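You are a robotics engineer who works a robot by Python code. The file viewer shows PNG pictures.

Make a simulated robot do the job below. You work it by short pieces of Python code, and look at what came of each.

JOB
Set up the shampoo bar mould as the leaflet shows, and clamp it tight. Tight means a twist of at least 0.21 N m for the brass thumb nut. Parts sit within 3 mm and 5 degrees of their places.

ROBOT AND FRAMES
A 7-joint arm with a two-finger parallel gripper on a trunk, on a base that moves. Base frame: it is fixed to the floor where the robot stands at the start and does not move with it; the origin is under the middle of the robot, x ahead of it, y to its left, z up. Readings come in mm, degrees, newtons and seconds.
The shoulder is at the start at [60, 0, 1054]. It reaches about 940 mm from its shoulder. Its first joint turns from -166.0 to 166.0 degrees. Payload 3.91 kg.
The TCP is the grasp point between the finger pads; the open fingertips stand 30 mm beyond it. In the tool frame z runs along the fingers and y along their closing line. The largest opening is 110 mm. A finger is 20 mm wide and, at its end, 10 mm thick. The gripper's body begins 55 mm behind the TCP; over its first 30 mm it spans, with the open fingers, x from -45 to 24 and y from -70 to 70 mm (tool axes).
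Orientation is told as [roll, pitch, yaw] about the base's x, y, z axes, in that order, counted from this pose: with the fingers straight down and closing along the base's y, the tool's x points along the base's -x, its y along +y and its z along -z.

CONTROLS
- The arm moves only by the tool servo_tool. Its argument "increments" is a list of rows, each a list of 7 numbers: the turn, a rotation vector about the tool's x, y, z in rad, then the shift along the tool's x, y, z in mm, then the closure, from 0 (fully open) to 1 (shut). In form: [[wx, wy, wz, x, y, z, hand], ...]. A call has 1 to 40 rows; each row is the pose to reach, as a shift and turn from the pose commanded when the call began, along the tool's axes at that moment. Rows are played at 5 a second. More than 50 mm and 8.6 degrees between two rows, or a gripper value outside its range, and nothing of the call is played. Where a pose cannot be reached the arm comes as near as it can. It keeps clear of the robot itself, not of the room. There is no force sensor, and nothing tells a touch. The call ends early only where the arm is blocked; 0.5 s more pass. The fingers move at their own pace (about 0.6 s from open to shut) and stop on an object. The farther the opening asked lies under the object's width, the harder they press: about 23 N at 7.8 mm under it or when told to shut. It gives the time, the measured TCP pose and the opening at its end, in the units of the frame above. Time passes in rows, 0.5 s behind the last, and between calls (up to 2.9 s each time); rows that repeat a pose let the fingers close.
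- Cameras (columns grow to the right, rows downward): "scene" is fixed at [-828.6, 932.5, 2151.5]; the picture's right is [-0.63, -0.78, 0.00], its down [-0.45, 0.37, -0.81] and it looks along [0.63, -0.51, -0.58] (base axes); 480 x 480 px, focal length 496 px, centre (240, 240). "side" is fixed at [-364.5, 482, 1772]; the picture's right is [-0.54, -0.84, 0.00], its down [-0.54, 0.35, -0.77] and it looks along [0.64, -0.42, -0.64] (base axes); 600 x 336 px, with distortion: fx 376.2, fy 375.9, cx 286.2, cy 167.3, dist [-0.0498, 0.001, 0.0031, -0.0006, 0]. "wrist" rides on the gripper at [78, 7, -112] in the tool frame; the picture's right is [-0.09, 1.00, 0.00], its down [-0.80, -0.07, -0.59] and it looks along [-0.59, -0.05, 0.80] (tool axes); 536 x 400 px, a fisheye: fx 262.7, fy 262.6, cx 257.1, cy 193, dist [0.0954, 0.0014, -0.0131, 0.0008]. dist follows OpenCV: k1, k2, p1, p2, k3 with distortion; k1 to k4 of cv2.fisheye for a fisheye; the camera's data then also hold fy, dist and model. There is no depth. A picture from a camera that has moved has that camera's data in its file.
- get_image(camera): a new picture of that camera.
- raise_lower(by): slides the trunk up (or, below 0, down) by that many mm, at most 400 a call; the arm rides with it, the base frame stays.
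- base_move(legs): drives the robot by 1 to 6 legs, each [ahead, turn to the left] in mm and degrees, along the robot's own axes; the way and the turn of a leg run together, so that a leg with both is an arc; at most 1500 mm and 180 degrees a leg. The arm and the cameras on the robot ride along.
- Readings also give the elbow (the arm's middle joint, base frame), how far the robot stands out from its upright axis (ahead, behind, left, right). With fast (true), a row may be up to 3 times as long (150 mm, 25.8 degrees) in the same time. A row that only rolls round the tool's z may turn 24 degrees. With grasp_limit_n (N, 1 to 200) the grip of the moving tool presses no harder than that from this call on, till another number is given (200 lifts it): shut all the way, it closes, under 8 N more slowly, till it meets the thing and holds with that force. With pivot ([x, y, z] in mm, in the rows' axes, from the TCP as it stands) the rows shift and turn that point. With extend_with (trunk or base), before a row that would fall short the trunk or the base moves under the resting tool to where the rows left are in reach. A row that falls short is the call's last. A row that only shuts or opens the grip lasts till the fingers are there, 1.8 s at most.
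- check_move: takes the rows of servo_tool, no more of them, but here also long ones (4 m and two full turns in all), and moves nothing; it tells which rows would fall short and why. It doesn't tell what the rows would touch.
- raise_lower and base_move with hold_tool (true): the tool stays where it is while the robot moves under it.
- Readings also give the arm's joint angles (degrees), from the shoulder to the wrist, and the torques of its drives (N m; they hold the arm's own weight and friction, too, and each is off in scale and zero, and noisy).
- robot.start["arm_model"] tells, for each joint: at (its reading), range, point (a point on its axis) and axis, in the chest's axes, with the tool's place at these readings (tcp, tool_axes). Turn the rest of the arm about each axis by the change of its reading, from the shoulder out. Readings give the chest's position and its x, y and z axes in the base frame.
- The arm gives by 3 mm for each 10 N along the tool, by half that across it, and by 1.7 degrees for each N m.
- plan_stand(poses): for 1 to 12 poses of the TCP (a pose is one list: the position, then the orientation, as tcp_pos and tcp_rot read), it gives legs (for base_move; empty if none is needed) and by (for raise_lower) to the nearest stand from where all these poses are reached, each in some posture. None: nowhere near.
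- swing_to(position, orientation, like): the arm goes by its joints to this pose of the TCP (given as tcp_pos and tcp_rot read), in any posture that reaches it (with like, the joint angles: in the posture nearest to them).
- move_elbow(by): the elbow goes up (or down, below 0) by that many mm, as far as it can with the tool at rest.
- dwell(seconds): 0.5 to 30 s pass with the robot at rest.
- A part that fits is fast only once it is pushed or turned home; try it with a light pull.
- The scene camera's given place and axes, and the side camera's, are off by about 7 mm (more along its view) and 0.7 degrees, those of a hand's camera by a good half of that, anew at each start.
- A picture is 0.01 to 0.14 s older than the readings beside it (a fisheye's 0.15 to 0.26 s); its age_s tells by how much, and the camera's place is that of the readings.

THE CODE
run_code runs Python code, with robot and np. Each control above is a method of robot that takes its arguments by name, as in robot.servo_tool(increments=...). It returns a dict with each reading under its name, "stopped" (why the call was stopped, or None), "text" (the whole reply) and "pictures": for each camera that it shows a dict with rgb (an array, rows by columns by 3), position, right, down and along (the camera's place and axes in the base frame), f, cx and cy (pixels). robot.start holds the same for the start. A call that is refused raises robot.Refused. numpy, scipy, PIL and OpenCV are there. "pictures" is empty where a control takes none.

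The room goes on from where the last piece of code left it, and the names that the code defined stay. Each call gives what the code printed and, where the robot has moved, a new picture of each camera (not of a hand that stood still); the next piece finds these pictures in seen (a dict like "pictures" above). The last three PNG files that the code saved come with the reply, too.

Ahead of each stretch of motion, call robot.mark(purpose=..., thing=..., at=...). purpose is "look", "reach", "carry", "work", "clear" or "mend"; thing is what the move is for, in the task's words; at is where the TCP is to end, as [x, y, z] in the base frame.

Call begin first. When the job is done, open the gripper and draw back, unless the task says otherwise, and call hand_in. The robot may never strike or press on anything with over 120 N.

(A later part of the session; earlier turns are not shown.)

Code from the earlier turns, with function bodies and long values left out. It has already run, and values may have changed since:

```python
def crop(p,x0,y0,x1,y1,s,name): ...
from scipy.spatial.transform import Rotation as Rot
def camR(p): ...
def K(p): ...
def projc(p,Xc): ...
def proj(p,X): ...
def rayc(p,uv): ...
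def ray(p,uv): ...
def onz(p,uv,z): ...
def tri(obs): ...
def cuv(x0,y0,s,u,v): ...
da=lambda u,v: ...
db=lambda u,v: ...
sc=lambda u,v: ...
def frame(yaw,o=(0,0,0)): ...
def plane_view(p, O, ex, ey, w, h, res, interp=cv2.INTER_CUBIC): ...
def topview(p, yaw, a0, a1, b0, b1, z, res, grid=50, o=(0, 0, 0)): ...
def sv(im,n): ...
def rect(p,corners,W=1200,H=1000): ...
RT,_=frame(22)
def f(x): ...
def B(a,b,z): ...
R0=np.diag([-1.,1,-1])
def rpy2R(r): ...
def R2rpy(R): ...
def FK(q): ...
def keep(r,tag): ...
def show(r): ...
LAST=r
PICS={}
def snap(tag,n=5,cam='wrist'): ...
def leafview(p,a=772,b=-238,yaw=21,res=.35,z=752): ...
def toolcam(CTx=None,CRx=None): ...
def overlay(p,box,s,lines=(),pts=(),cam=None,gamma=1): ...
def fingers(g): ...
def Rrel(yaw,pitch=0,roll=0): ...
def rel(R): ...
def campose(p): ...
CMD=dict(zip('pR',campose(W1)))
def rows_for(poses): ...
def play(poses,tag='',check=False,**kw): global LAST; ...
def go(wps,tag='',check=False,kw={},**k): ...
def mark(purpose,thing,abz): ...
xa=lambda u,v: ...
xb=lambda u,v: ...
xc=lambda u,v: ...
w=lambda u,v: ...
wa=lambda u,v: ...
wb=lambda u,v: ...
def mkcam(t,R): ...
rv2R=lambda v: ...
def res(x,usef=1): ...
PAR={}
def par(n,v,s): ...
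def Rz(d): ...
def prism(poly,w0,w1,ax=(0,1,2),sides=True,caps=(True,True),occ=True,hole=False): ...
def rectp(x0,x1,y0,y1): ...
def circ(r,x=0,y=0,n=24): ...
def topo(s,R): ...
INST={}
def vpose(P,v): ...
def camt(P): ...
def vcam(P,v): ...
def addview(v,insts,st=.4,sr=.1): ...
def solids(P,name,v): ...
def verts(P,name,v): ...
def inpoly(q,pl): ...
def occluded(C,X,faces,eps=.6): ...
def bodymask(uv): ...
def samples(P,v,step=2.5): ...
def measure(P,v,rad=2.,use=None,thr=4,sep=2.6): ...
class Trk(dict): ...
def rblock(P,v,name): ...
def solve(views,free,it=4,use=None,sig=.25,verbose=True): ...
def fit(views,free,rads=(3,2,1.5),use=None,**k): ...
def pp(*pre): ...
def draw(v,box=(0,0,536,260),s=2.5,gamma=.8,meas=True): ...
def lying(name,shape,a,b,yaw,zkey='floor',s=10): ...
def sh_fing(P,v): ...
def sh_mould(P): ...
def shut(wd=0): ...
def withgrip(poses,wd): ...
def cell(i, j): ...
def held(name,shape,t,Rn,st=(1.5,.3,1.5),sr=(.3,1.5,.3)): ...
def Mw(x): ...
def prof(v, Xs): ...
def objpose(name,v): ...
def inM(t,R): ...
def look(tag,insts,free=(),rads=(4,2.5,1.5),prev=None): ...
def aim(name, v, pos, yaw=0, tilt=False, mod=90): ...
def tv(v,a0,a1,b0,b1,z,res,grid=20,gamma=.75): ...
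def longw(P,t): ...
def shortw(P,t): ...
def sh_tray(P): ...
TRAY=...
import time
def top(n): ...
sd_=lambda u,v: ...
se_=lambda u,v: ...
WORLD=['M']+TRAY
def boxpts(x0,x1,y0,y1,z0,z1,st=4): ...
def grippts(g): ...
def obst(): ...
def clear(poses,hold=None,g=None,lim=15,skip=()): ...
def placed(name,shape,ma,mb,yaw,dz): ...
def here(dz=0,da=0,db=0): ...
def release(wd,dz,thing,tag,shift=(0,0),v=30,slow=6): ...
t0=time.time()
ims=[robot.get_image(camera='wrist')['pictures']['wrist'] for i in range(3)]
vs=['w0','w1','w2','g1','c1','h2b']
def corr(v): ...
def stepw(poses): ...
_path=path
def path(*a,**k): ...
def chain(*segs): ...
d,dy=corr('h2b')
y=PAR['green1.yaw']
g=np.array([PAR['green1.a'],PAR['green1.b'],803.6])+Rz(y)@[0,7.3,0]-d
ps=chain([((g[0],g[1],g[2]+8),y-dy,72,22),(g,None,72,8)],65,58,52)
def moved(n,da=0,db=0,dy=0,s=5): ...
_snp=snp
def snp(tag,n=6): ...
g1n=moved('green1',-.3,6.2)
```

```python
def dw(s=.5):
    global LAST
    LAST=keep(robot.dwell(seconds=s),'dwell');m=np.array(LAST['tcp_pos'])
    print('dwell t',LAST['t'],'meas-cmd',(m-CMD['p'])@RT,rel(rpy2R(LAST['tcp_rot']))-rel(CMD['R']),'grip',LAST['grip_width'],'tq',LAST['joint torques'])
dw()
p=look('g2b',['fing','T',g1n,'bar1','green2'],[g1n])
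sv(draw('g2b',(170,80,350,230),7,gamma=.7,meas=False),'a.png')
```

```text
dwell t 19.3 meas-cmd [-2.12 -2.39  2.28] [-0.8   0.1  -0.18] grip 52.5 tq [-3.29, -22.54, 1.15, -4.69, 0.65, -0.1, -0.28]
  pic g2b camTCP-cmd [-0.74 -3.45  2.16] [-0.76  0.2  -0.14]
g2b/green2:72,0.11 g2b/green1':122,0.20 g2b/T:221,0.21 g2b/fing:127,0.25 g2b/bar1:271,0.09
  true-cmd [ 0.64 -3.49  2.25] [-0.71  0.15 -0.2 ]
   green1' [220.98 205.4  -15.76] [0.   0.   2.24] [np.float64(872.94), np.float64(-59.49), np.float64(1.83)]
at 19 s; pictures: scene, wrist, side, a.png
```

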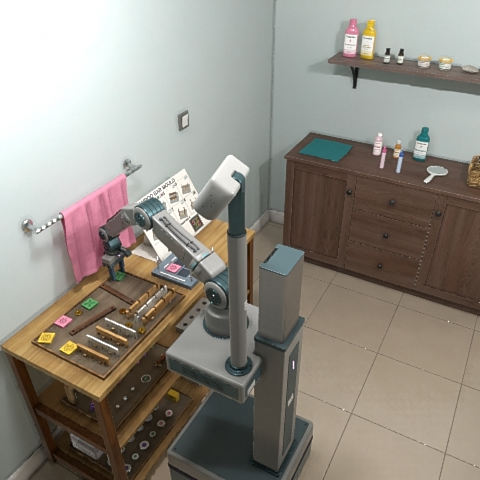

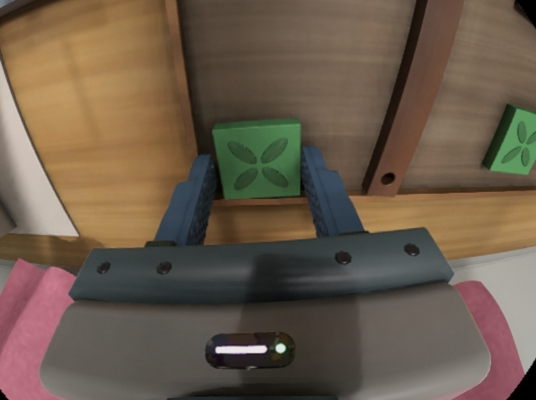

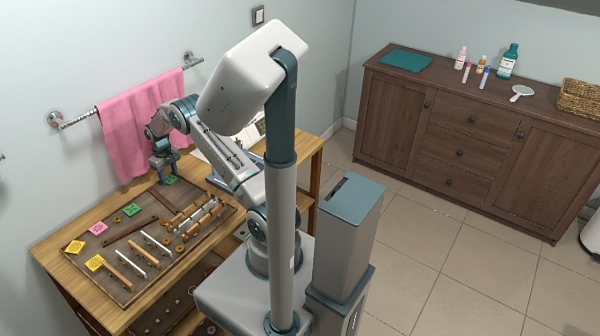

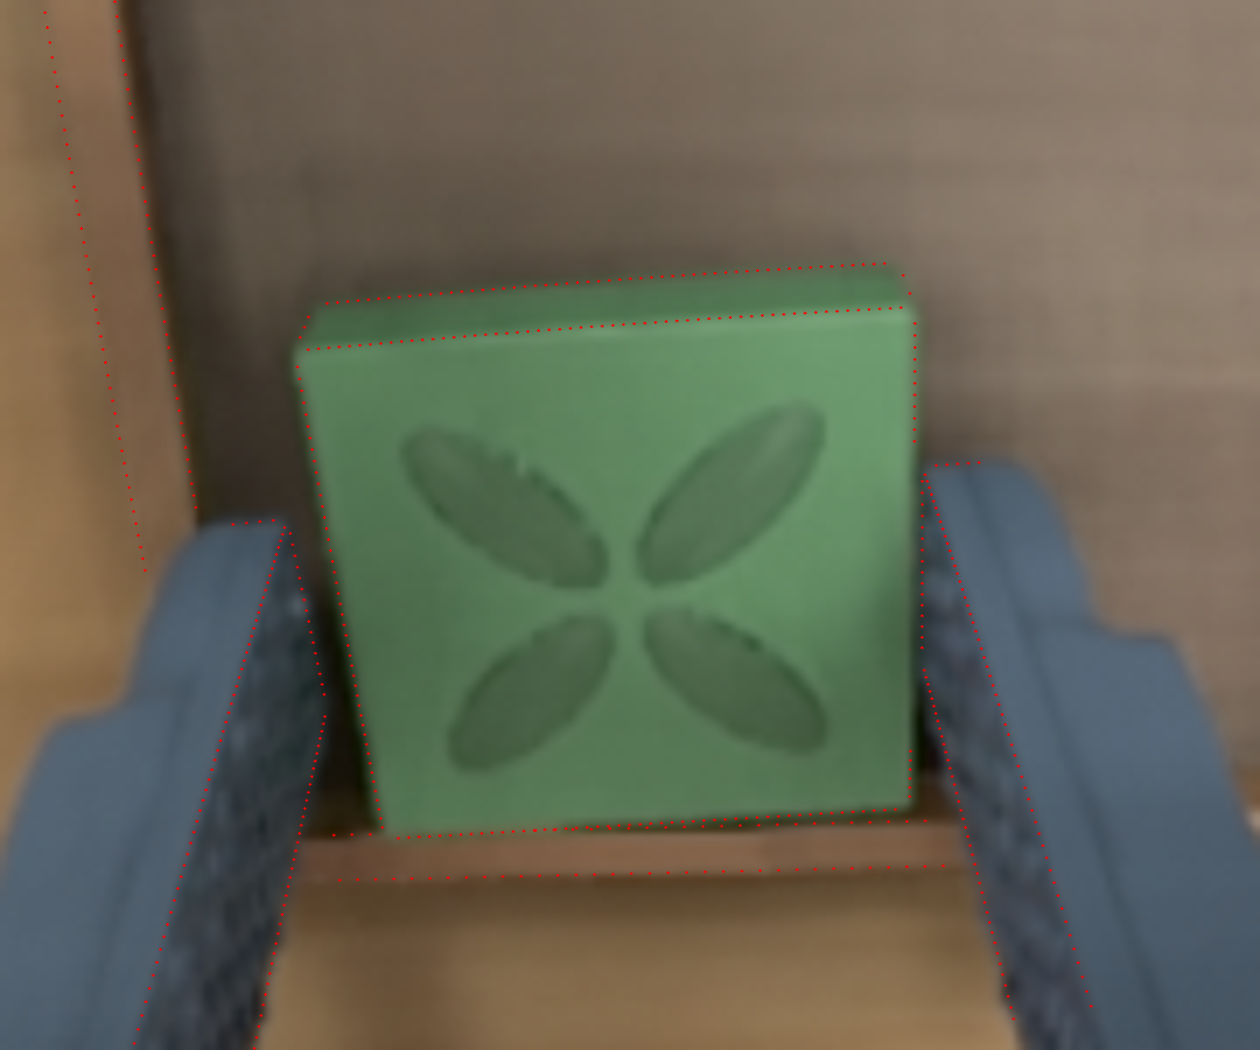

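```python
h=here()
ps=chain([(h+[0,1.2,1.5],None,52,3),(h+[0,1.2,-2.6],None,52,4)],0)
r=play(ps,'g2');dw()
held('hg1','tile',(-.5,0,34),R0)
p=look('g2',['fing','T','hg1','bar1','green2'],['hg1'])
sv(draw('g2',(170,80,350,230),7,gamma=.7,meas=False),'a.png')
```

```text
g2 t 20.8 cmd [872.53 -55.58 800.02] [0.   0.   2.68] meas-cmd [-0.83 -2.27  5.48] [-0.7  -0.2  -0.18] grip 48.5 
  q [10.1, 59.9, -1.2, 71.4, 0.5, 48.5, -13.8] tq [-1.78, -19.51, 0.52, -3.21, 0.47, 0.22, -0.21]
dwell t 21.3 meas-cmd [-0.79 -2.18  5.48] [-0.7  -0.2  -0.18] grip 48.5 tq [-1.65, -20.19, -0.05, -2.56, 0.41, 0.25, -0.28]
  pic g2 camTCP-cmd [ 0.21 -2.32  4.37] [-0.75 -0.04 -0.13]
g2/green2:73,0.08 g2/hg1:71,0.24 g2/T:198,0.20 g2/fing:117,0.20 g2/bar1:268,0.11
  true-cmd [ 1.65 -1.69  4.34] [-0.71  0.08 -0.24]
   hg1 [223.84 207.14 -14.08] [-0.66 -6.72  3.1 ] [np.float64(-1.66), np.float64(-0.06), np.float64(-0.11), np.float64(-6.8), np.float64(36.76), np.float64(-0.17)]
at 21 s; pictures: scene, wrist, side, a.png
```

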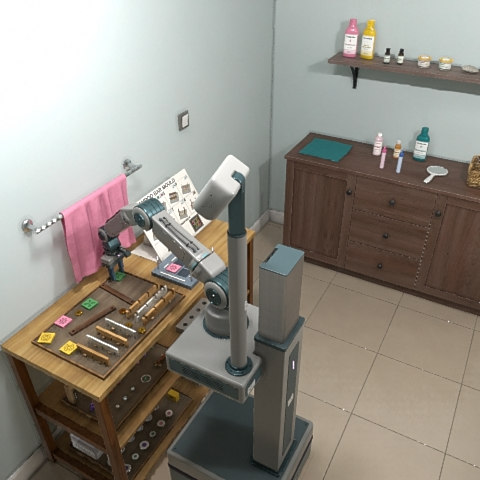

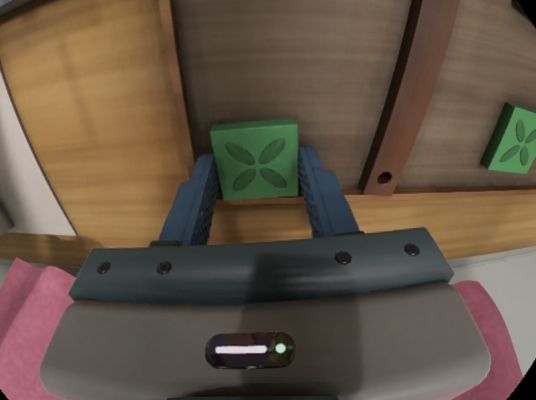

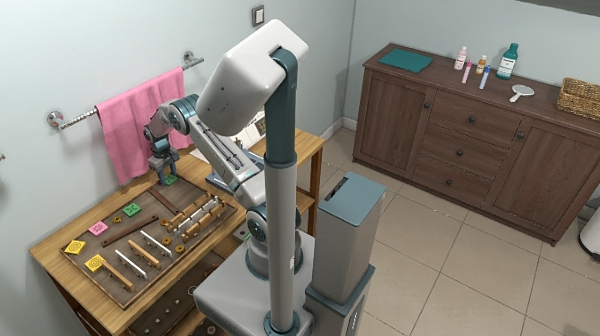

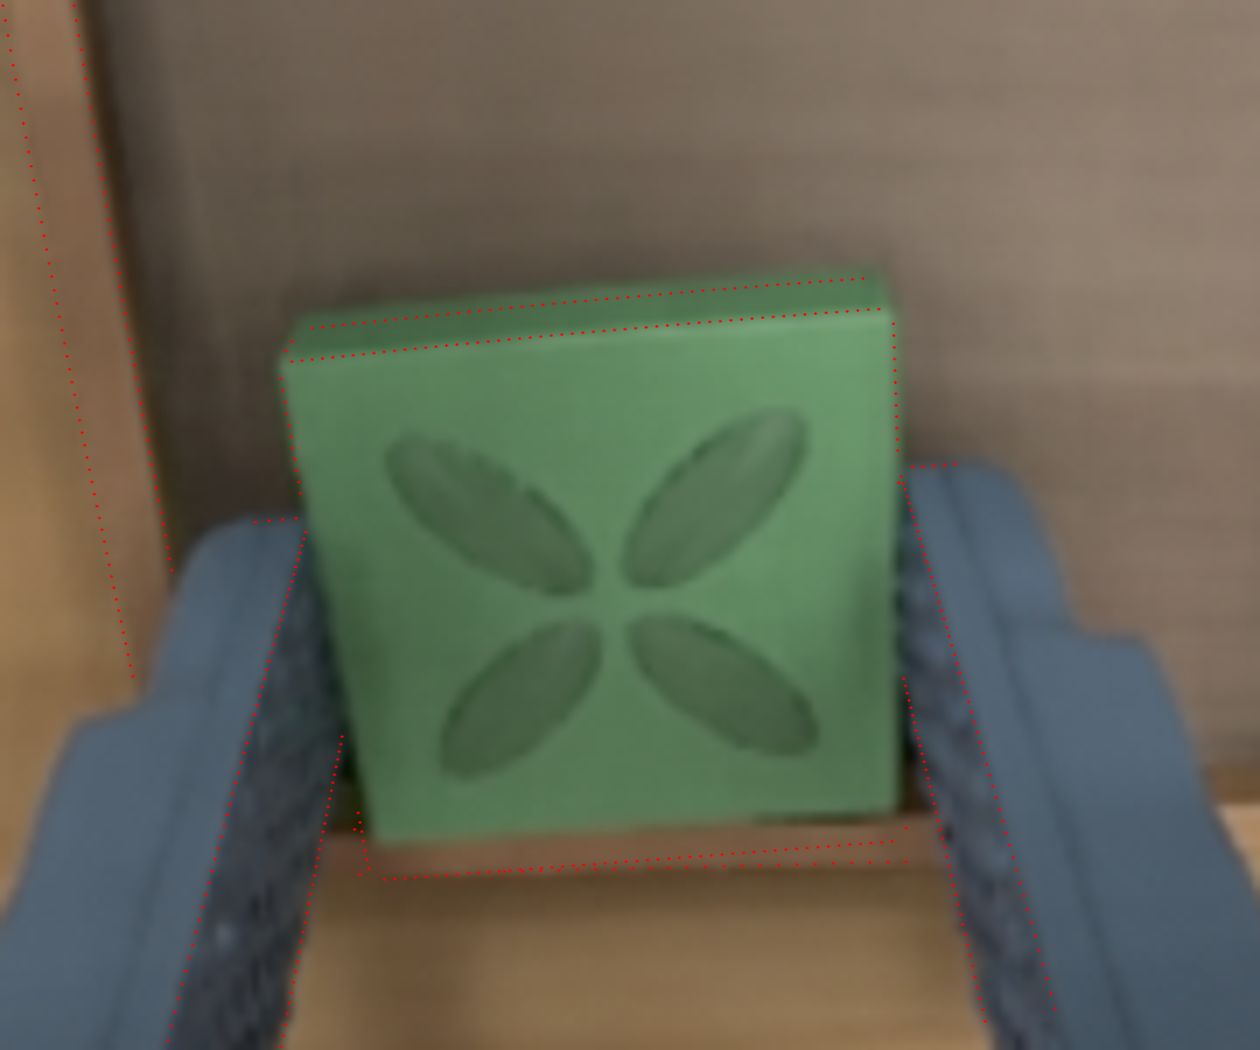

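```python
def unworld(n):
    for k in list(WORLD):
        if k.rstrip("'")==n: WORLD.remove(k)
unworld('green1')
def heldtile(n,x=0,z=34):
    held(n,'tile',(x,0,z),R0,sr=(.3,.6,.3));par(n+'.r1',-.5,.6);par(n+'.r2',.4,.3)
heldtile('hg1',0,38.3)
c=cell(-1,1)
mark('carry','green tile',(c[0],c[1],818))
ps=path([(here(14),None,None,12),((868,-57,852),None,None,30),((700,-105,866),1,None),((630,-198,856),0,None),((c[0]+.5,c[1]+.6,834),0,None,22),((c[0]+.5,c[1]+.6,828),0,None,8)]);clear(ps,'hg1',48.5)
r=play(ps,'c2')
p=look('c2',['fing','M','P_FL','hg1'],['hg1'])
sv(draw('c2',(100,20,400,240),4.3,gamma=.7,meas=False),'a.png')
```

```text
clearance (13 rows): part-floor 1.4@1; part-rim 1.9@1; hand-rim 6.6@1; part-P_FL 7.1@13; part-base 7.8@13; hand-floor 9.9@1; part-fence 12.3@13
c2 t 24.2 cmd [ 622.91 -205.5   828.  ] [ 0.  0. -0.] meas-cmd [-0.35  0.56  0.4 ] [-0.1 -0.2 -0.2] grip 48.5 
  q [35.5, 38.8, -0.3, 113.8, 0.4, 27.3, -36.5] tq [-0.82, -20.02, -1.16, -4.8, -0.05, 0.16, -0.21]
  pic c2 camTCP-cmd [ 0.82 -0.28 -0.44] [-0.17 -0.07  0.06]
c2/fing:118,0.29 c2/P_FL:24,0.23 c2/hg1:118,0.16 c2/M:779,0.15
  true-cmd [ 0.41 -0.26  1.86] [-0.17  0.01 -0.15]
   hg1 [-26.96  57.11   8.65] [-0.03 -0.55 -0.04] [np.float64(-0.64), np.float64(-0.14), np.float64(-0.12), np.float64(-0.56), np.float64(39.52), np.float64(0.3)]
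at 24 s; pictures: scene, wrist, side, a.png
```

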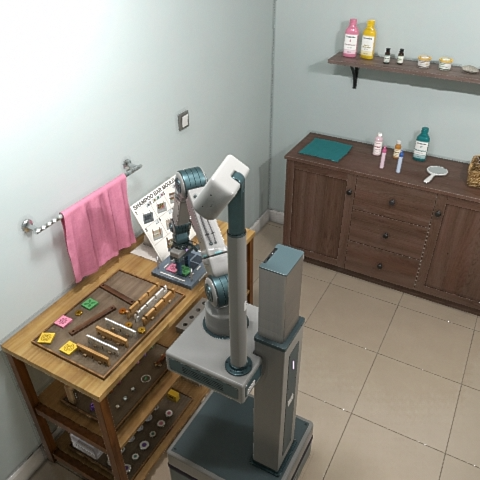

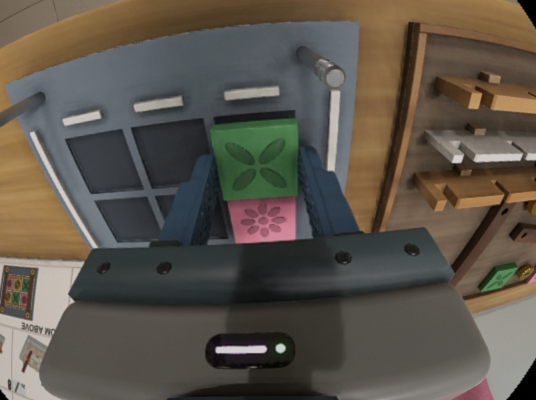

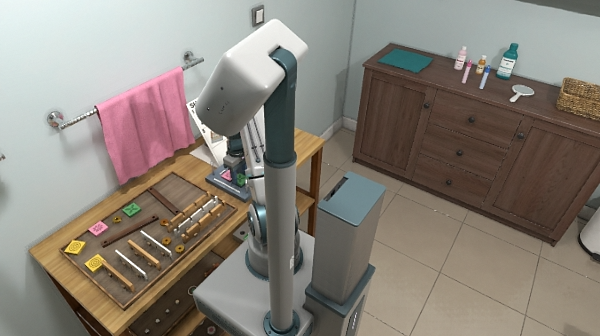

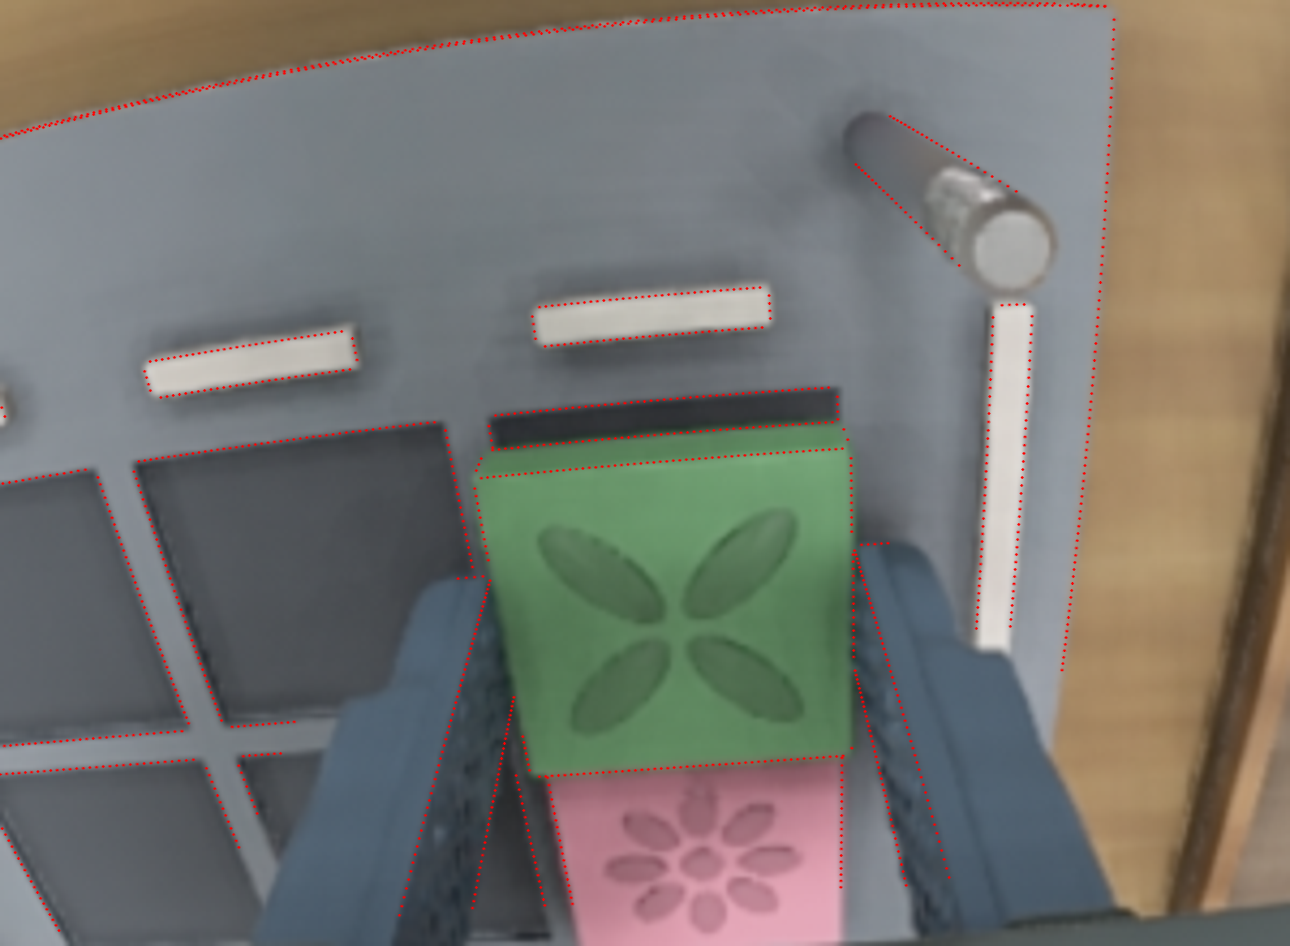

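```python
def tail(ps):
    # soft landing: the last row's final tenth gets a row of its own
    a=ps[-2] if len(ps)>1 else (CMD['p'],CMD['R'],CMD['w']);b=ps[-1]
    rv=Rot.from_matrix(a[1].T@b[1]).as_rotvec()
    return ps[:-1]+[(a[0]+.92*(b[0]-a[0]),a[1]@Rot.from_rotvec(.92*rv).as_matrix(),b[2]),b]
p_,R_=aim('hg1','c2',(-28.5,57,3.0))
r=play(tail(path([(p_,R_,None,8)])),'c2b')
p=look('c2b',['fing','M','P_FL','hg1'],['hg1'])
sv(overlay(p,(170,80,350,230),6),'a.png')
```

```text
c2b t 24.9 cmd [ 621.36 -205.6   822.35] [0.   0.   0.04] meas-cmd [-0.84  0.95  0.85] [-0.1  -0.2  -0.24] grip 48.5 
  q [35.7, 39.4, -0.3, 114.0, 0.4, 26.5, -36.6] tq [-0.24, -19.92, -0.56, -3.79, 0.0, 0.09, -0.29]
  pic c2b camTCP-cmd [-1.19 -1.18  0.93] [-0.02 -0.03 -0.12]
c2b/fing:119,0.31 c2b/P_FL:49,0.39 c2b/hg1:86,0.16 c2b/M:644,0.14
  true-cmd [ 0.54 -0.46  0.98] [-0.26 -0.   -0.22]
   hg1 [-28.46  56.79   2.41] [-0.09 -0.63 -0.01] [np.float64(-0.55), np.float64(-0.18), np.float64(-0.06), np.float64(-0.63), np.float64(39.24), np.float64(0.24)]
at 25 s; pictures: scene, wrist, side, a.png
```

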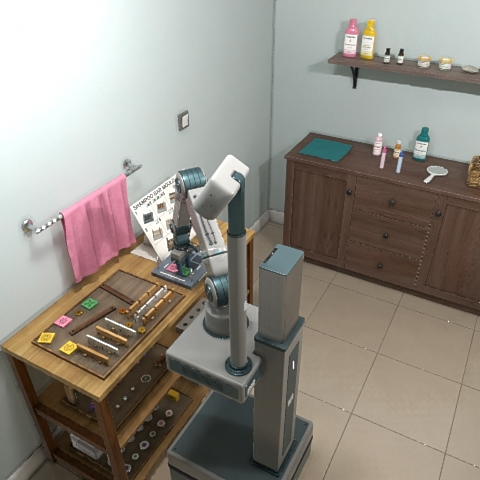

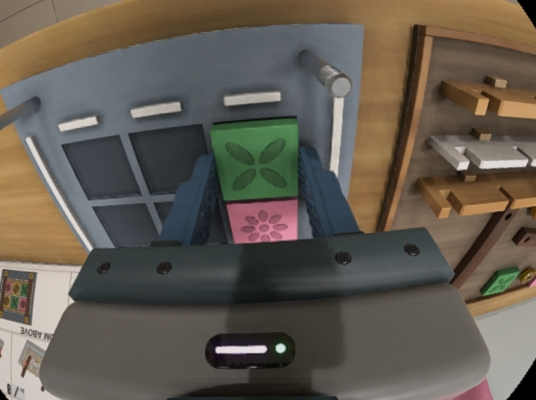

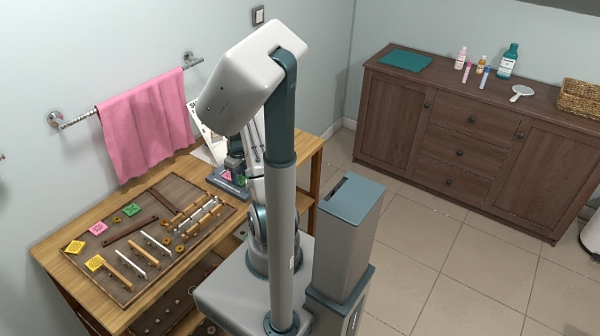

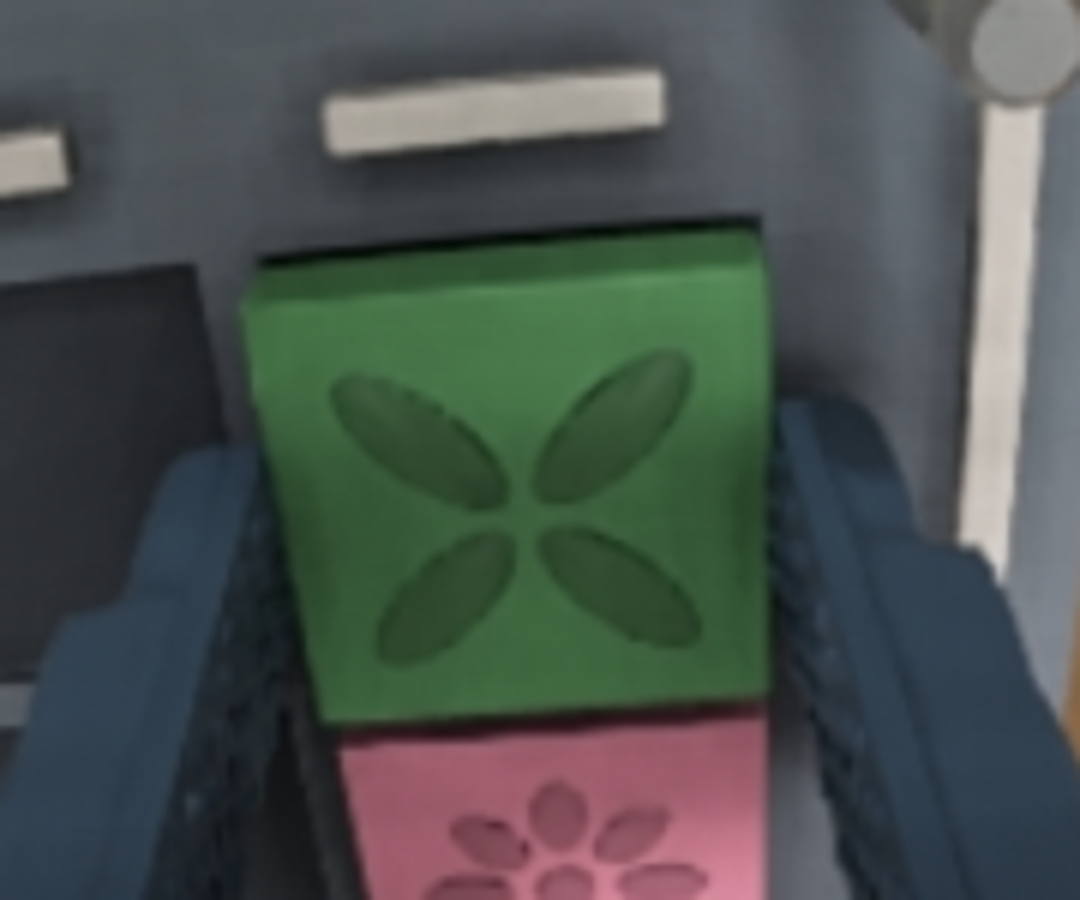

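```python
par('P_FL.z',-2,.3)
def seat(h,v,pos,insts,tag,yaw=0,v_=3,mod=90):
    p2,R_=aim(h,v,pos,yaw,mod=mod);p1=p2.copy();p1[2]=here()[2]-.5
    r=play(tail(path([(p1,R_,None,2),(p2,R_,None,v_)])),tag);look(tag,insts,[h]);return inM(*objpose(h,tag))[0]
def release(wd,dz,thing,tag,shift=(0,0),v=30,slow=6):
    mark('clear',thing,here(dz,*shift));h=here(0,*shift)
    ps=chain(wd,[(h+[0,0,slow],None,wd,12),(h+[0,0,dz],None,wd,v)]) if not any(shift) else chain([(h,None,wd,50)],[(h+[0,0,slow],None,wd,12),(h+[0,0,dz],None,wd,v)])
    return play(tail(ps),tag)
q=seat('hg1','c2b',(-28.5,57,-2.3),['fing','M','P_FL','hg1'],'c2c')
if q[2]<-1.1:
    placed('G_NL','tile',-28.5,57,0,-2)
    r=release(58,36,'green tile','r2');p=look('r2',['fing','M','P_FL','G_NL'],['G_NL','P_FL'])
    sv(overlay(p,(100,20,400,240),4),'a.png')
```

```text
c2c t 25.9 cmd [ 621.32 -205.39  817.64] [0.   0.   0.04] meas-cmd [-0.56  0.53  1.36] [-0.1  -0.3  -0.24] grip 48.5 
  q [35.7, 39.9, -0.3, 113.8, 0.4, 26.0, -36.6] tq [0.32, -19.19, -1.52, -3.68, -0.07, 0.2, -0.3]
  pic c2c camTCP-cmd [ 0.71 -0.63  0.13] [-0.16 -0.01 -0.08]
c2c/fing:120,0.31 c2c/P_FL:48,0.64 c2c/hg1:57,0.13 c2c/M:674,0.15
  true-cmd [ 0.3  -0.64  1.62] [-0.31 -0.07 -0.17]
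   hg1 [-28.61  56.68  -2.2 ] [-0.21 -0.22  0.03] [np.float64(-0.63), np.float64(-0.1), np.float64(-0.17), np.float64(-0.16), np.float64(39.77), np.float64(0.25)]
r2 t 27.4 cmd [ 621.32 -205.39  853.64] [0.   0.   0.04] meas-cmd [-1.33 -1.1   0.36] [-0.3  -0.3  -0.14] grip 57.7 
  q [35.8, 35.4, -0.3, 114.2, 0.4, 30.1, -36.6] tq [-0.79, -19.14, -0.89, -4.72, 0.01, 0.13, -0.27]
  pic r2 camTCP-cmd [-0.31 -0.28  0.31] [-0.2  -0.14 -0.23]
r2/G_NL:82,0.19 r2/fing:126,0.21 r2/P_FL:83,0.13 r2/M:730,0.16
  true-cmd [-0.45 -1.36 -1.32] [-0.21 -0.17 -0.26]
   G_NL [-28.36  56.77  -3.24] [0.   0.   0.12] [np.float64(622.54), np.float64(-206.33), np.float64(-0.29), np.float64(-3.24)]
   P_FL [28.21 57.15 -2.16] [0.   0.   0.06] [np.float64(679.12), np.float64(-206.35), np.float64(-0.34), np.float64(-2.16)]
at 27 s; pictures: scene, wrist, side, a.png
```

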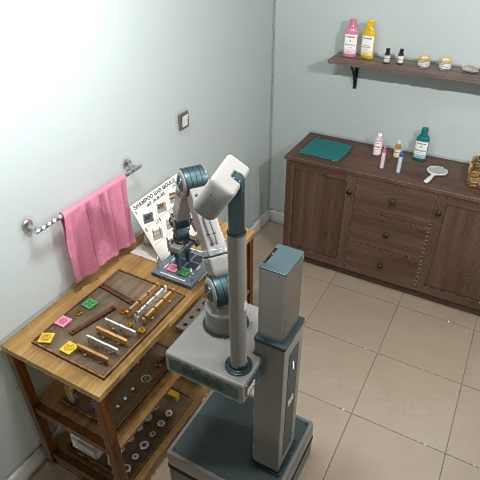

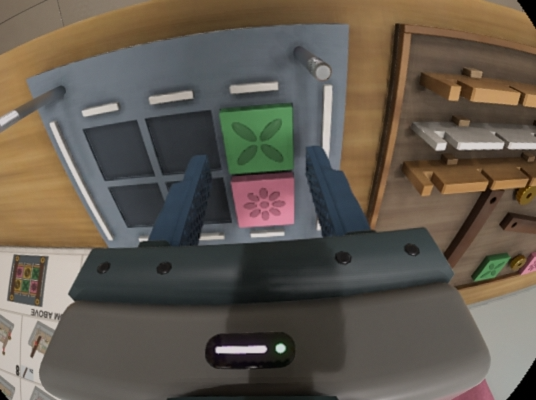

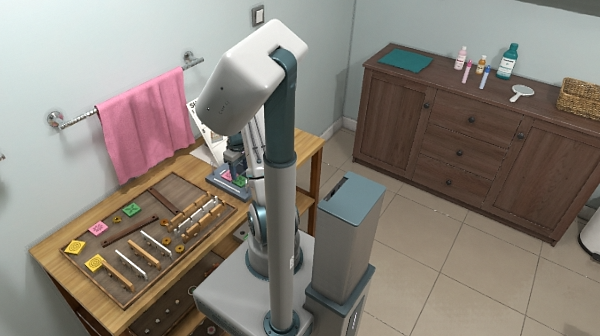

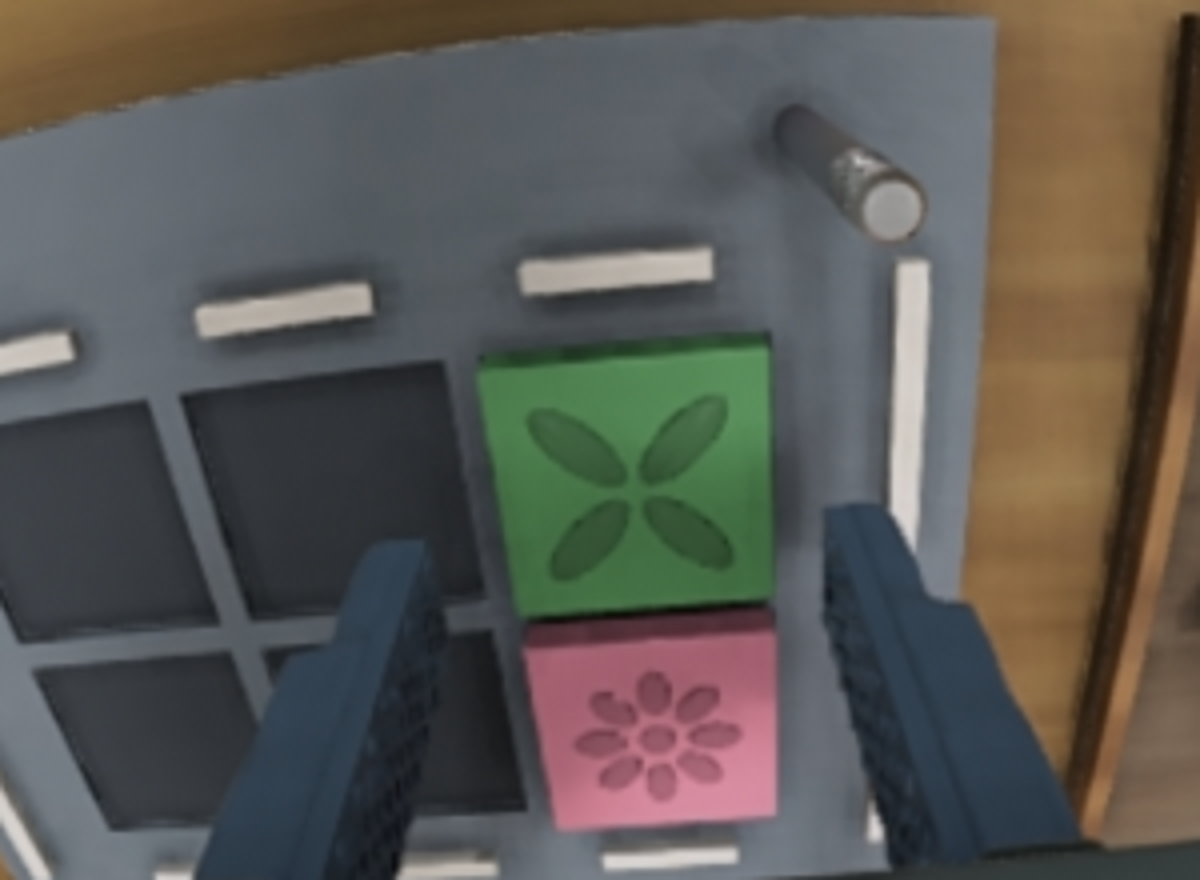

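```python
mark('reach','pink tile',(879,265,801))
hv=(879,266,836)
ps=tail(path([((660,-120,872),0,62,45),((860,245,868),0,66,45),(hv,0,66,22)]));clear(ps)
r=play(ps,'h3');dw()
TR=lambda:[n for n in WORLD if n in('T',) or n.rstrip("'") in TRAY]
p=look('h3',['fing']+TR(),['pink2','yel1','yel2'])
sv(draw('h3',(0,0,536,260),2.5,gamma=.7,meas=False),'a.png')
```

```text
clearance (16 rows): 
h3 t 30.9 cmd [879. 266. 836.] [ 0.  0. -0.] meas-cmd [-1.48 -0.6  -0.1 ] [-0.3 -0.1 -0.3] grip 65.6 
  q [-18.7, 60.6, -1.7, 63.7, 1.4, 55.7, 16.9] tq [-1.41, -26.85, -1.16, -7.26, 0.07, 0.08, -0.2]
dwell t 31.4 meas-cmd [-1.46 -0.28 -0.2 ] [-0.3 -0.1 -0.3] grip 65.6 tq [-0.44, -27.7, -1.01, -6.74, -0.01, 0.11, -0.27]
  pic h3 camTCP-cmd [ 0.44 -1.69 -0.78] [-0.29 -0.03 -0.17]
h3/green2:127,0.11 h3/pink2:133,0.14 h3/T:254,0.26 h3/fing:105,0.17 h3/nut2:62,0.57 h3/bar2:167,0.17 h3/bar1:80,0.12 h3/yel1:98,0.14
  true-cmd [ 1.41  1.73 -0.02] [-0.28  0.12 -0.22]
   pink2 [224.53 530.29 -15.76] [0.   0.   0.23] [np.float64(878.81), np.float64(265.37), np.float64(-0.18)]
   yel1 [215.13 626.43 -15.76] [ 0.    0.   25.09] [np.float64(870.09), np.float64(361.58), np.float64(24.68)]
   yel2 [101.5  620.73 -15.76] [ 0.    0.   -1.96] [np.float64(756.43), np.float64(356.69), np.float64(-2.37)]
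at 31 s; pictures: scene, wrist, side, a.png
```

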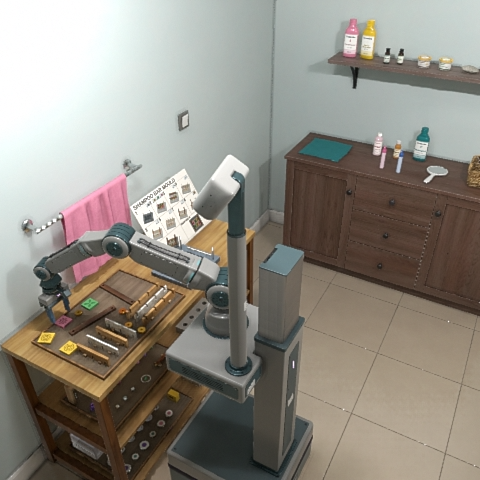

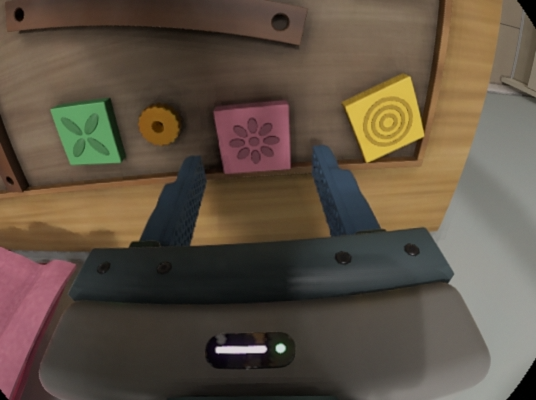

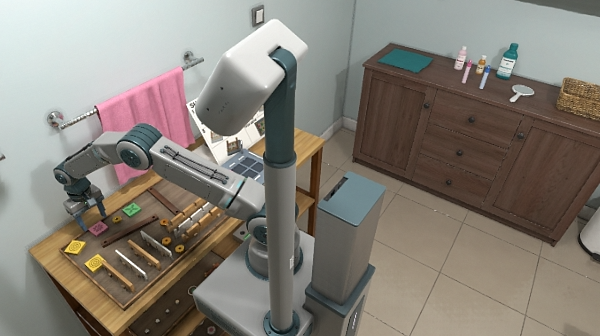

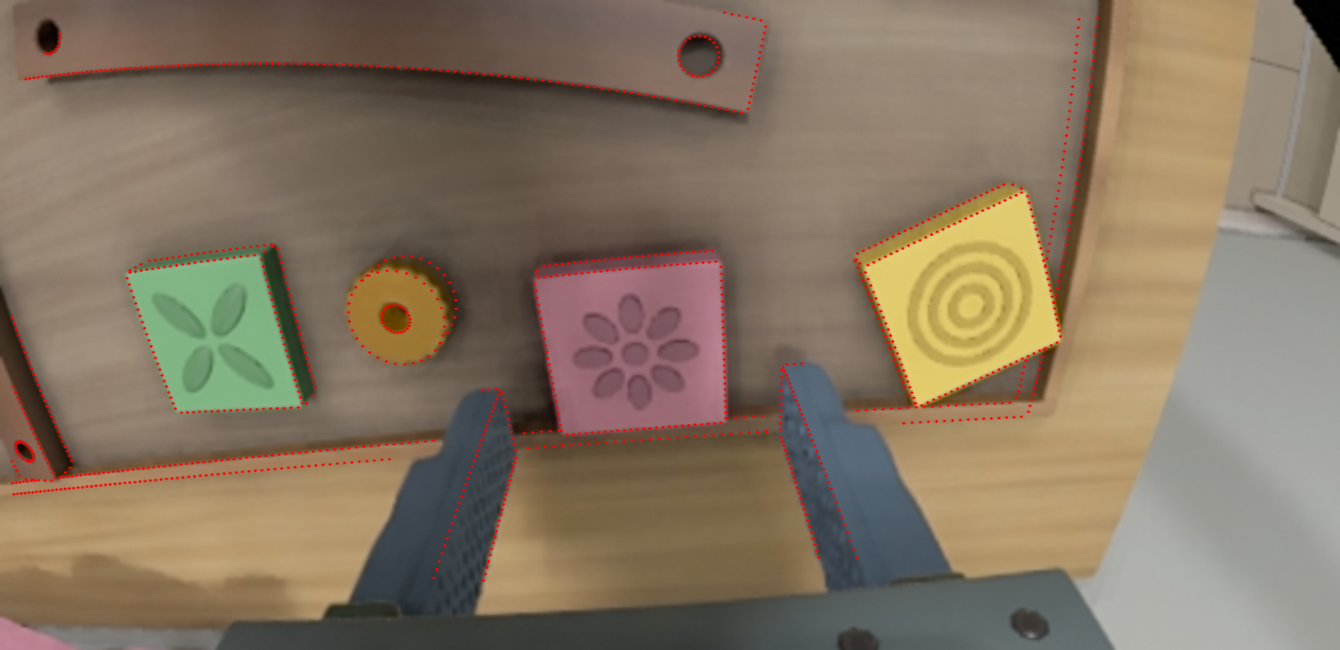

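```python
par('T.B',500.5,2);par('T.b',149.7,2)
vs=['w0','w1','w2','g1','c1','h2b','h3','c2b']
par('P_FL.z',-2.5,.5)
fit(vs,lambda k:True,rads=(1.5,1.5),)
pp('cx','cy','cz','cr','f','m.','M','t.','hp1','hg1','T.','pink2','yel','green2','P_FL')
for v in vs[2:]:
    t,R=vpose(PAR,v);cp,cR=PICS[v]['cmd'];print(v,t-cp@RT,rel(RT@R)-rel(cR))
sv(draw('h3',(190,50,460,200),5,gamma=.7,meas=False),'a.png');sv(overlay(PICS['h3'],(190,50,460,200),5,gamma=.7),'b.png')
```

```text
w0/nut1:23,0.21 w0/green2:29,0.16 w0/LD1:14,0.34 w0/LW2:113,0.12 w0/LW1:62,0.15 w0/T:106,0.36 w0/fing:146,0.11 w0/nut2:7,0.21 w0/green1:8,0.10 w0/bar1:85,0.07 w0/M:177,0.14 w0/nut4:9,0.10 w0/bar2:28,0.08 w0/nut3:5,0.24 w0/pink1:34,0.08 w1/nut1:58,0.26 w1/LD1:145,0.17 w1/pink2:34,0.17 w1/SW2:37,0.06 w1/T:352,0.23 w1/fing:146,0.10 w1/green1:39,0.18 w1/nut4:61,0.23 w1/pink1:23,0.16 w1/yel2:23,0.05 w1/LW2:73,0.12 w1/bar1:89,0.21 w1/SW1:121,0.09 w1/M:711,0.12 w1/bar2:90,0.29 w1/yel1:30,0.17 w1/LW1:164,0.17 w1/SD2:54,0.12 w1/nut2:54,0.23 w1/SD1:125,0.17 w1/nut3:60,0.23 w2/nut1:66,0.25 w2/green2:78,0.08 w2/SD1:11,0.18 w2/pink2:48,0.14 w2/LW1:212,0.10 w2/T:172,0.10 w2/fing:134,0.16 w2/nut2:70,0.32 w2/green1:11,0.48 w2/bar1:126,0.19 w2/M:515,0.10 w2/bar2:142,0.14 w2/pink1:124,0.12 g1/nut1:71,0.26 g1/green2:68,0.14 g1/pink2:3,0.10 g1/LW1:289,0.12 g1/T:131,0.13 g1/fing:110,0.26 g1/nut2:69,0.37 g1/bar1:179,0.15 g1/hp1:118,0.13 g1/M:395,0.12 g1/bar2:109,0.12 c1/green2:48,0.13 c1/LD1:102,0.26 c1/LW2:12,0.40 c1/LW1:142,0.21 c1/T:220,0.19 c1/fing:106,0.28 c1/bar1:157,0.05 c1/hp1:96,0.16 c1/M:1065,0.12 c1/bar2:2,0.07 h2b/green2:84,0.06 h2b/T:265,0.28 h2b/fing:134,0.12 h2b/green1:111,0.14 h2b/bar1:229,0.07 h2b/M:18,0.06 h2b/bar2:2,0.13 h3/green2:127,0.11 h3/pink2:133,0.15 h3/T:243,0.26 h3/fing:105,0.16 h3/nut2:61,0.27 h3/bar2:167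,0.20 h3/bar1:81,0.05 h3/yel1:99,0.11 c2b/fing:119,0.35 c2b/P_FL:48,0.15 c2b/hg1:86,0.16 c2b/M:643,0.13
cx=1.75(0.12)
cy=-0.92(0.08)
cz=3.39(0.33)
crx=-0.25(0.02)  cry=0.18(0.04)  crz=0.08(0.03)
f.x=9.71(0.03)  f.z=29.93(0.29)  f.g=0.66(0.04)  floor=766.16(0.39)
m.z=781.76(0.38)  m.A=209.91(0.17)  m.B=240.67(0.18)  m.t=21.61(0.13)  m.ps=50.61(0.04)  m.pa=57.08(0.05)  m.pb=57.15(0.05)  m.ra=88.14(0.07)  m.rb=87.85(0.09)  m.rh=66.95(3.00)  m.rr=3.81(0.03)  m.fh=4.66(0.04)  m.fw=5.49(0.03)  m.fa=67.44(0.05)  m.fl=31.75(0.08)  m.fb=106.39(0.08)  m.fL=132.11(0.19)
M.a=650.31(0.21)  M.b=-263.36(0.20)  M.yaw=-0.41(0.04)
t.s=49.47(0.05)  t.h=10.22(0.05)
hp1.t0=-0.75(0.16)  hp1.r0=0.06(0.21)  hp1.t1=-0.06(0.05)  hp1.r1=-0.74(0.20)  hp1.t2=33.81(0.38)  hp1.r2=0.45(0.10)
hg1.t0=-0.40(0.21)  hg1.r0=-0.17(0.26)  hg1.t1=-0.06(0.08)  hg1.r1=-0.63(0.26)  hg1.t2=38.95(0.43)  hg1.r2=0.25(0.15)
T.A=360.46(0.27)  T.B=498.18(0.42)  T.w=5.58(0.06)  T.h=7.21(0.10)  T.a=727.27(0.26)  T.b=148.39(0.25)  T.yaw=-0.61(0.04)
pink2.a=878.09(0.34)  pink2.b=264.09(0.30)  pink2.yaw=-0.16(0.15)
yel1.a=869.42(0.38)  yel1.b=359.87(0.38)  yel1.yaw=24.77(0.19)  yel2.a=755.94(0.48)  yel2.b=355.14(0.47)  yel2.yaw=-1.85(1.00)
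green2.a=856.99(0.28)  green2.b=136.78(0.24)  green2.yaw=-4.96(0.12)
P_FL.a=678.80(0.33)  P_FL.b=-206.39(0.20)  P_FL.yaw=-0.33(0.33)  P_FL.z=-1.94(0.32)
w2 [ 0.45 -0.73 -0.11] [-0.02  0.13  0.25]
g1 [-0.38  0.2  -0.77] [-0.26  0.05  0.23]
c1 [-1.02 -0.54  0.56] [-0.24  0.15 -0.05]
h2b [-0.22 -1.23  0.91] [-0.04  0.13 -0.24]
h3 [ 0.85  0.5  -0.46] [-0.32  0.04 -0.23]
c2b [ 0.34 -0.62  1.18] [-0.18 -0.05 -0.19]
at 31 s; pictures: a.png, b.png
```

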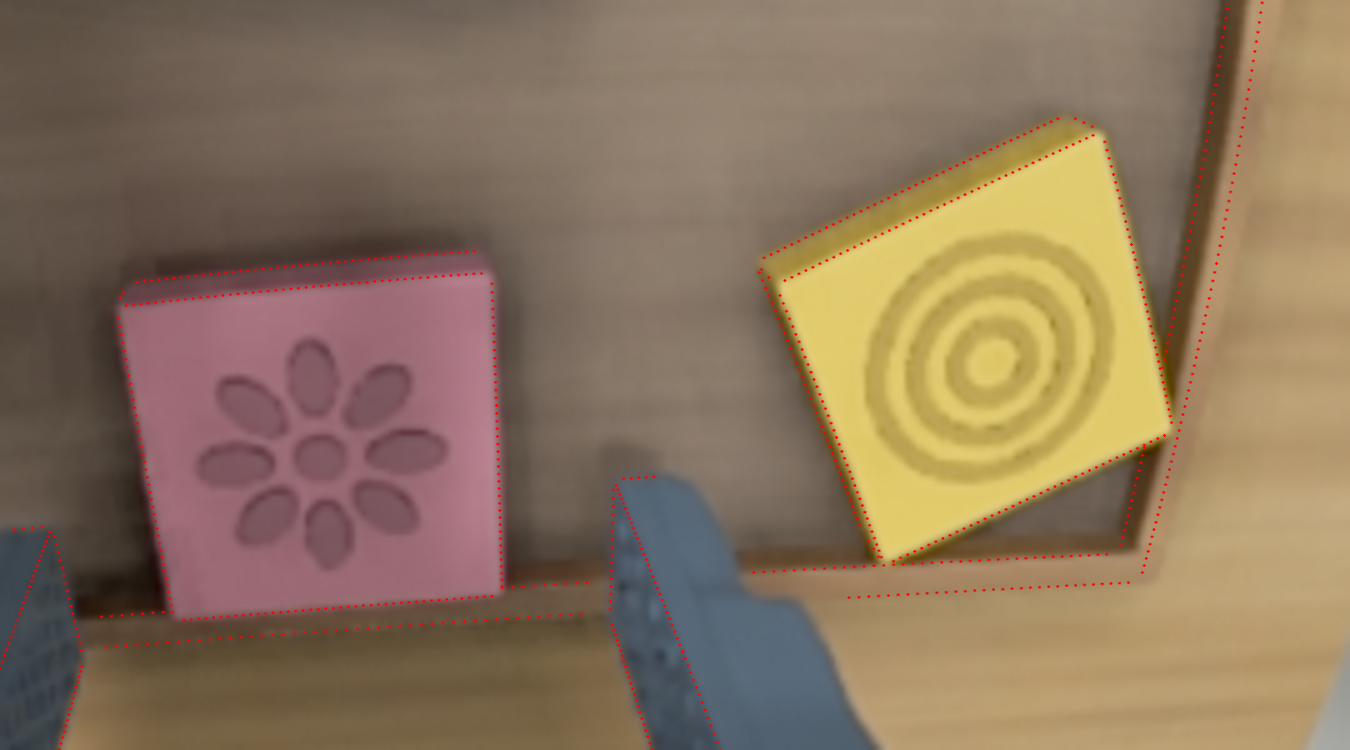

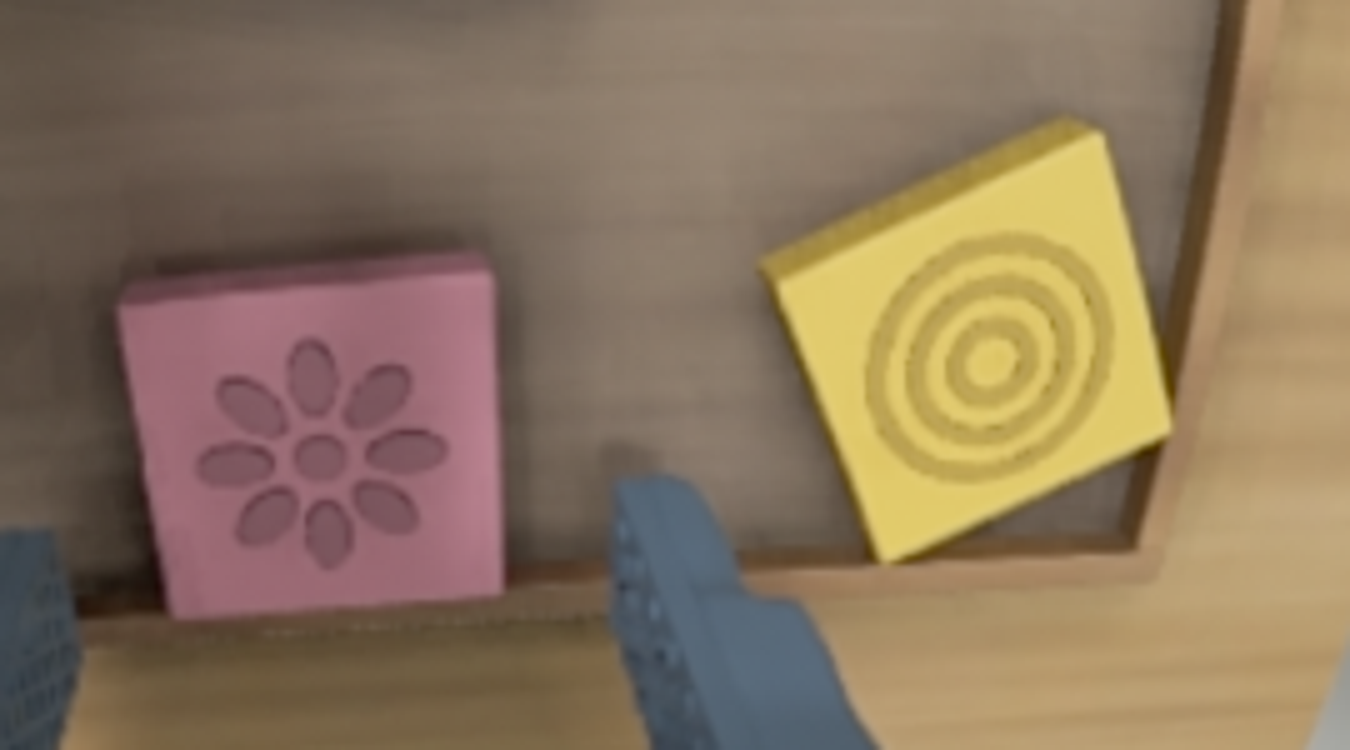

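```python
PAR['T.B']=500.7;PAR['T.b']=149.65
d,dy=corr('h3');g=np.array([PAR['pink2.a']-.3,PAR['pink2.b'],801.2])-d
ps=chain([(g+[0,0,12],PAR['pink2.yaw']-dy,66,20),(g,None,66,10)],0);clear(ps,g=66)
r=play(ps,'g3')
assert 47<r['grip_width']<50
unworld('pink2');heldtile('hp2',0,35)
c=cell(-1,-1)
mark('carry','pink tile',(c[0],c[1],814))
ps=tail(path([(here(14,-1),None,None,14),((865,255,856),None,None,32),((655,-110,866),0,None,45),((625,-300,850),0,None,40),((c[0]-.2,c[1]+.6,832),0,None,22),((c[0]-.2,c[1]+.6,820),0,None,8)]));clear(ps,'hp2',48.5)
r=play(ps,'c3')
MI=lambda:[n for n in WORLD if n=='M' or n[1]=='_']
p=look('c3',['fing','hp2']+MI(),['hp2'])
sv(draw('c3',(100,20,400,240),4.3,gamma=.7,meas=False),'a.png')
```

```text
clearance (5 rows): hand-floor 5.5@4; hand-pink2 7.7@3; hand-nut2 8.5@3
g3 t 33.4 cmd [876.94 263.59 801.66] [0.   0.   0.07] meas-cmd [-1.75  0.59  0.74] [-0.3   0.   -0.07] grip 48.7 
  q [-18.6, 63.4, -1.6, 64.2, 1.4, 52.4, 16.7] tq [-1.09, -27.25, -0.61, -6.3, -0.01, 0.0, -0.35]
clearance (22 rows): part-rim 1.8@1; part-base 3.0@22; part-floor 6.9@1; hand-base 8.2@22; part-fence 11.3@21; hand-floor 12.1@1; hand-fence 13.4@22
c3 t 38.0 cmd [ 621.21 -319.56  820.  ] [ 0.  0. -0.] meas-cmd [-0.36  0.12  0.4 ] [-0.3  0.   0. ] grip 48.7 
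  q [46.3, 46.5, 0.7, 97.9, -1.2, 35.4, -45.2] tq [-1.48, -23.28, -0.58, -4.96, 0.01, 0.13, -0.23]
Traceback (most recent call last):
  File "code38", line 13, in <module>
    p=look('c3',['fing','hp2']+MI(),['hp2'])
                               ~~^^
  File "code38", line 12, in <lambda>
    MI=lambda:[n for n in WORLD if n=='M' or n[1]=='_']
                                             ~^^^
IndexError: string index out of range
at 38 s; pictures: scene, wrist, side
```

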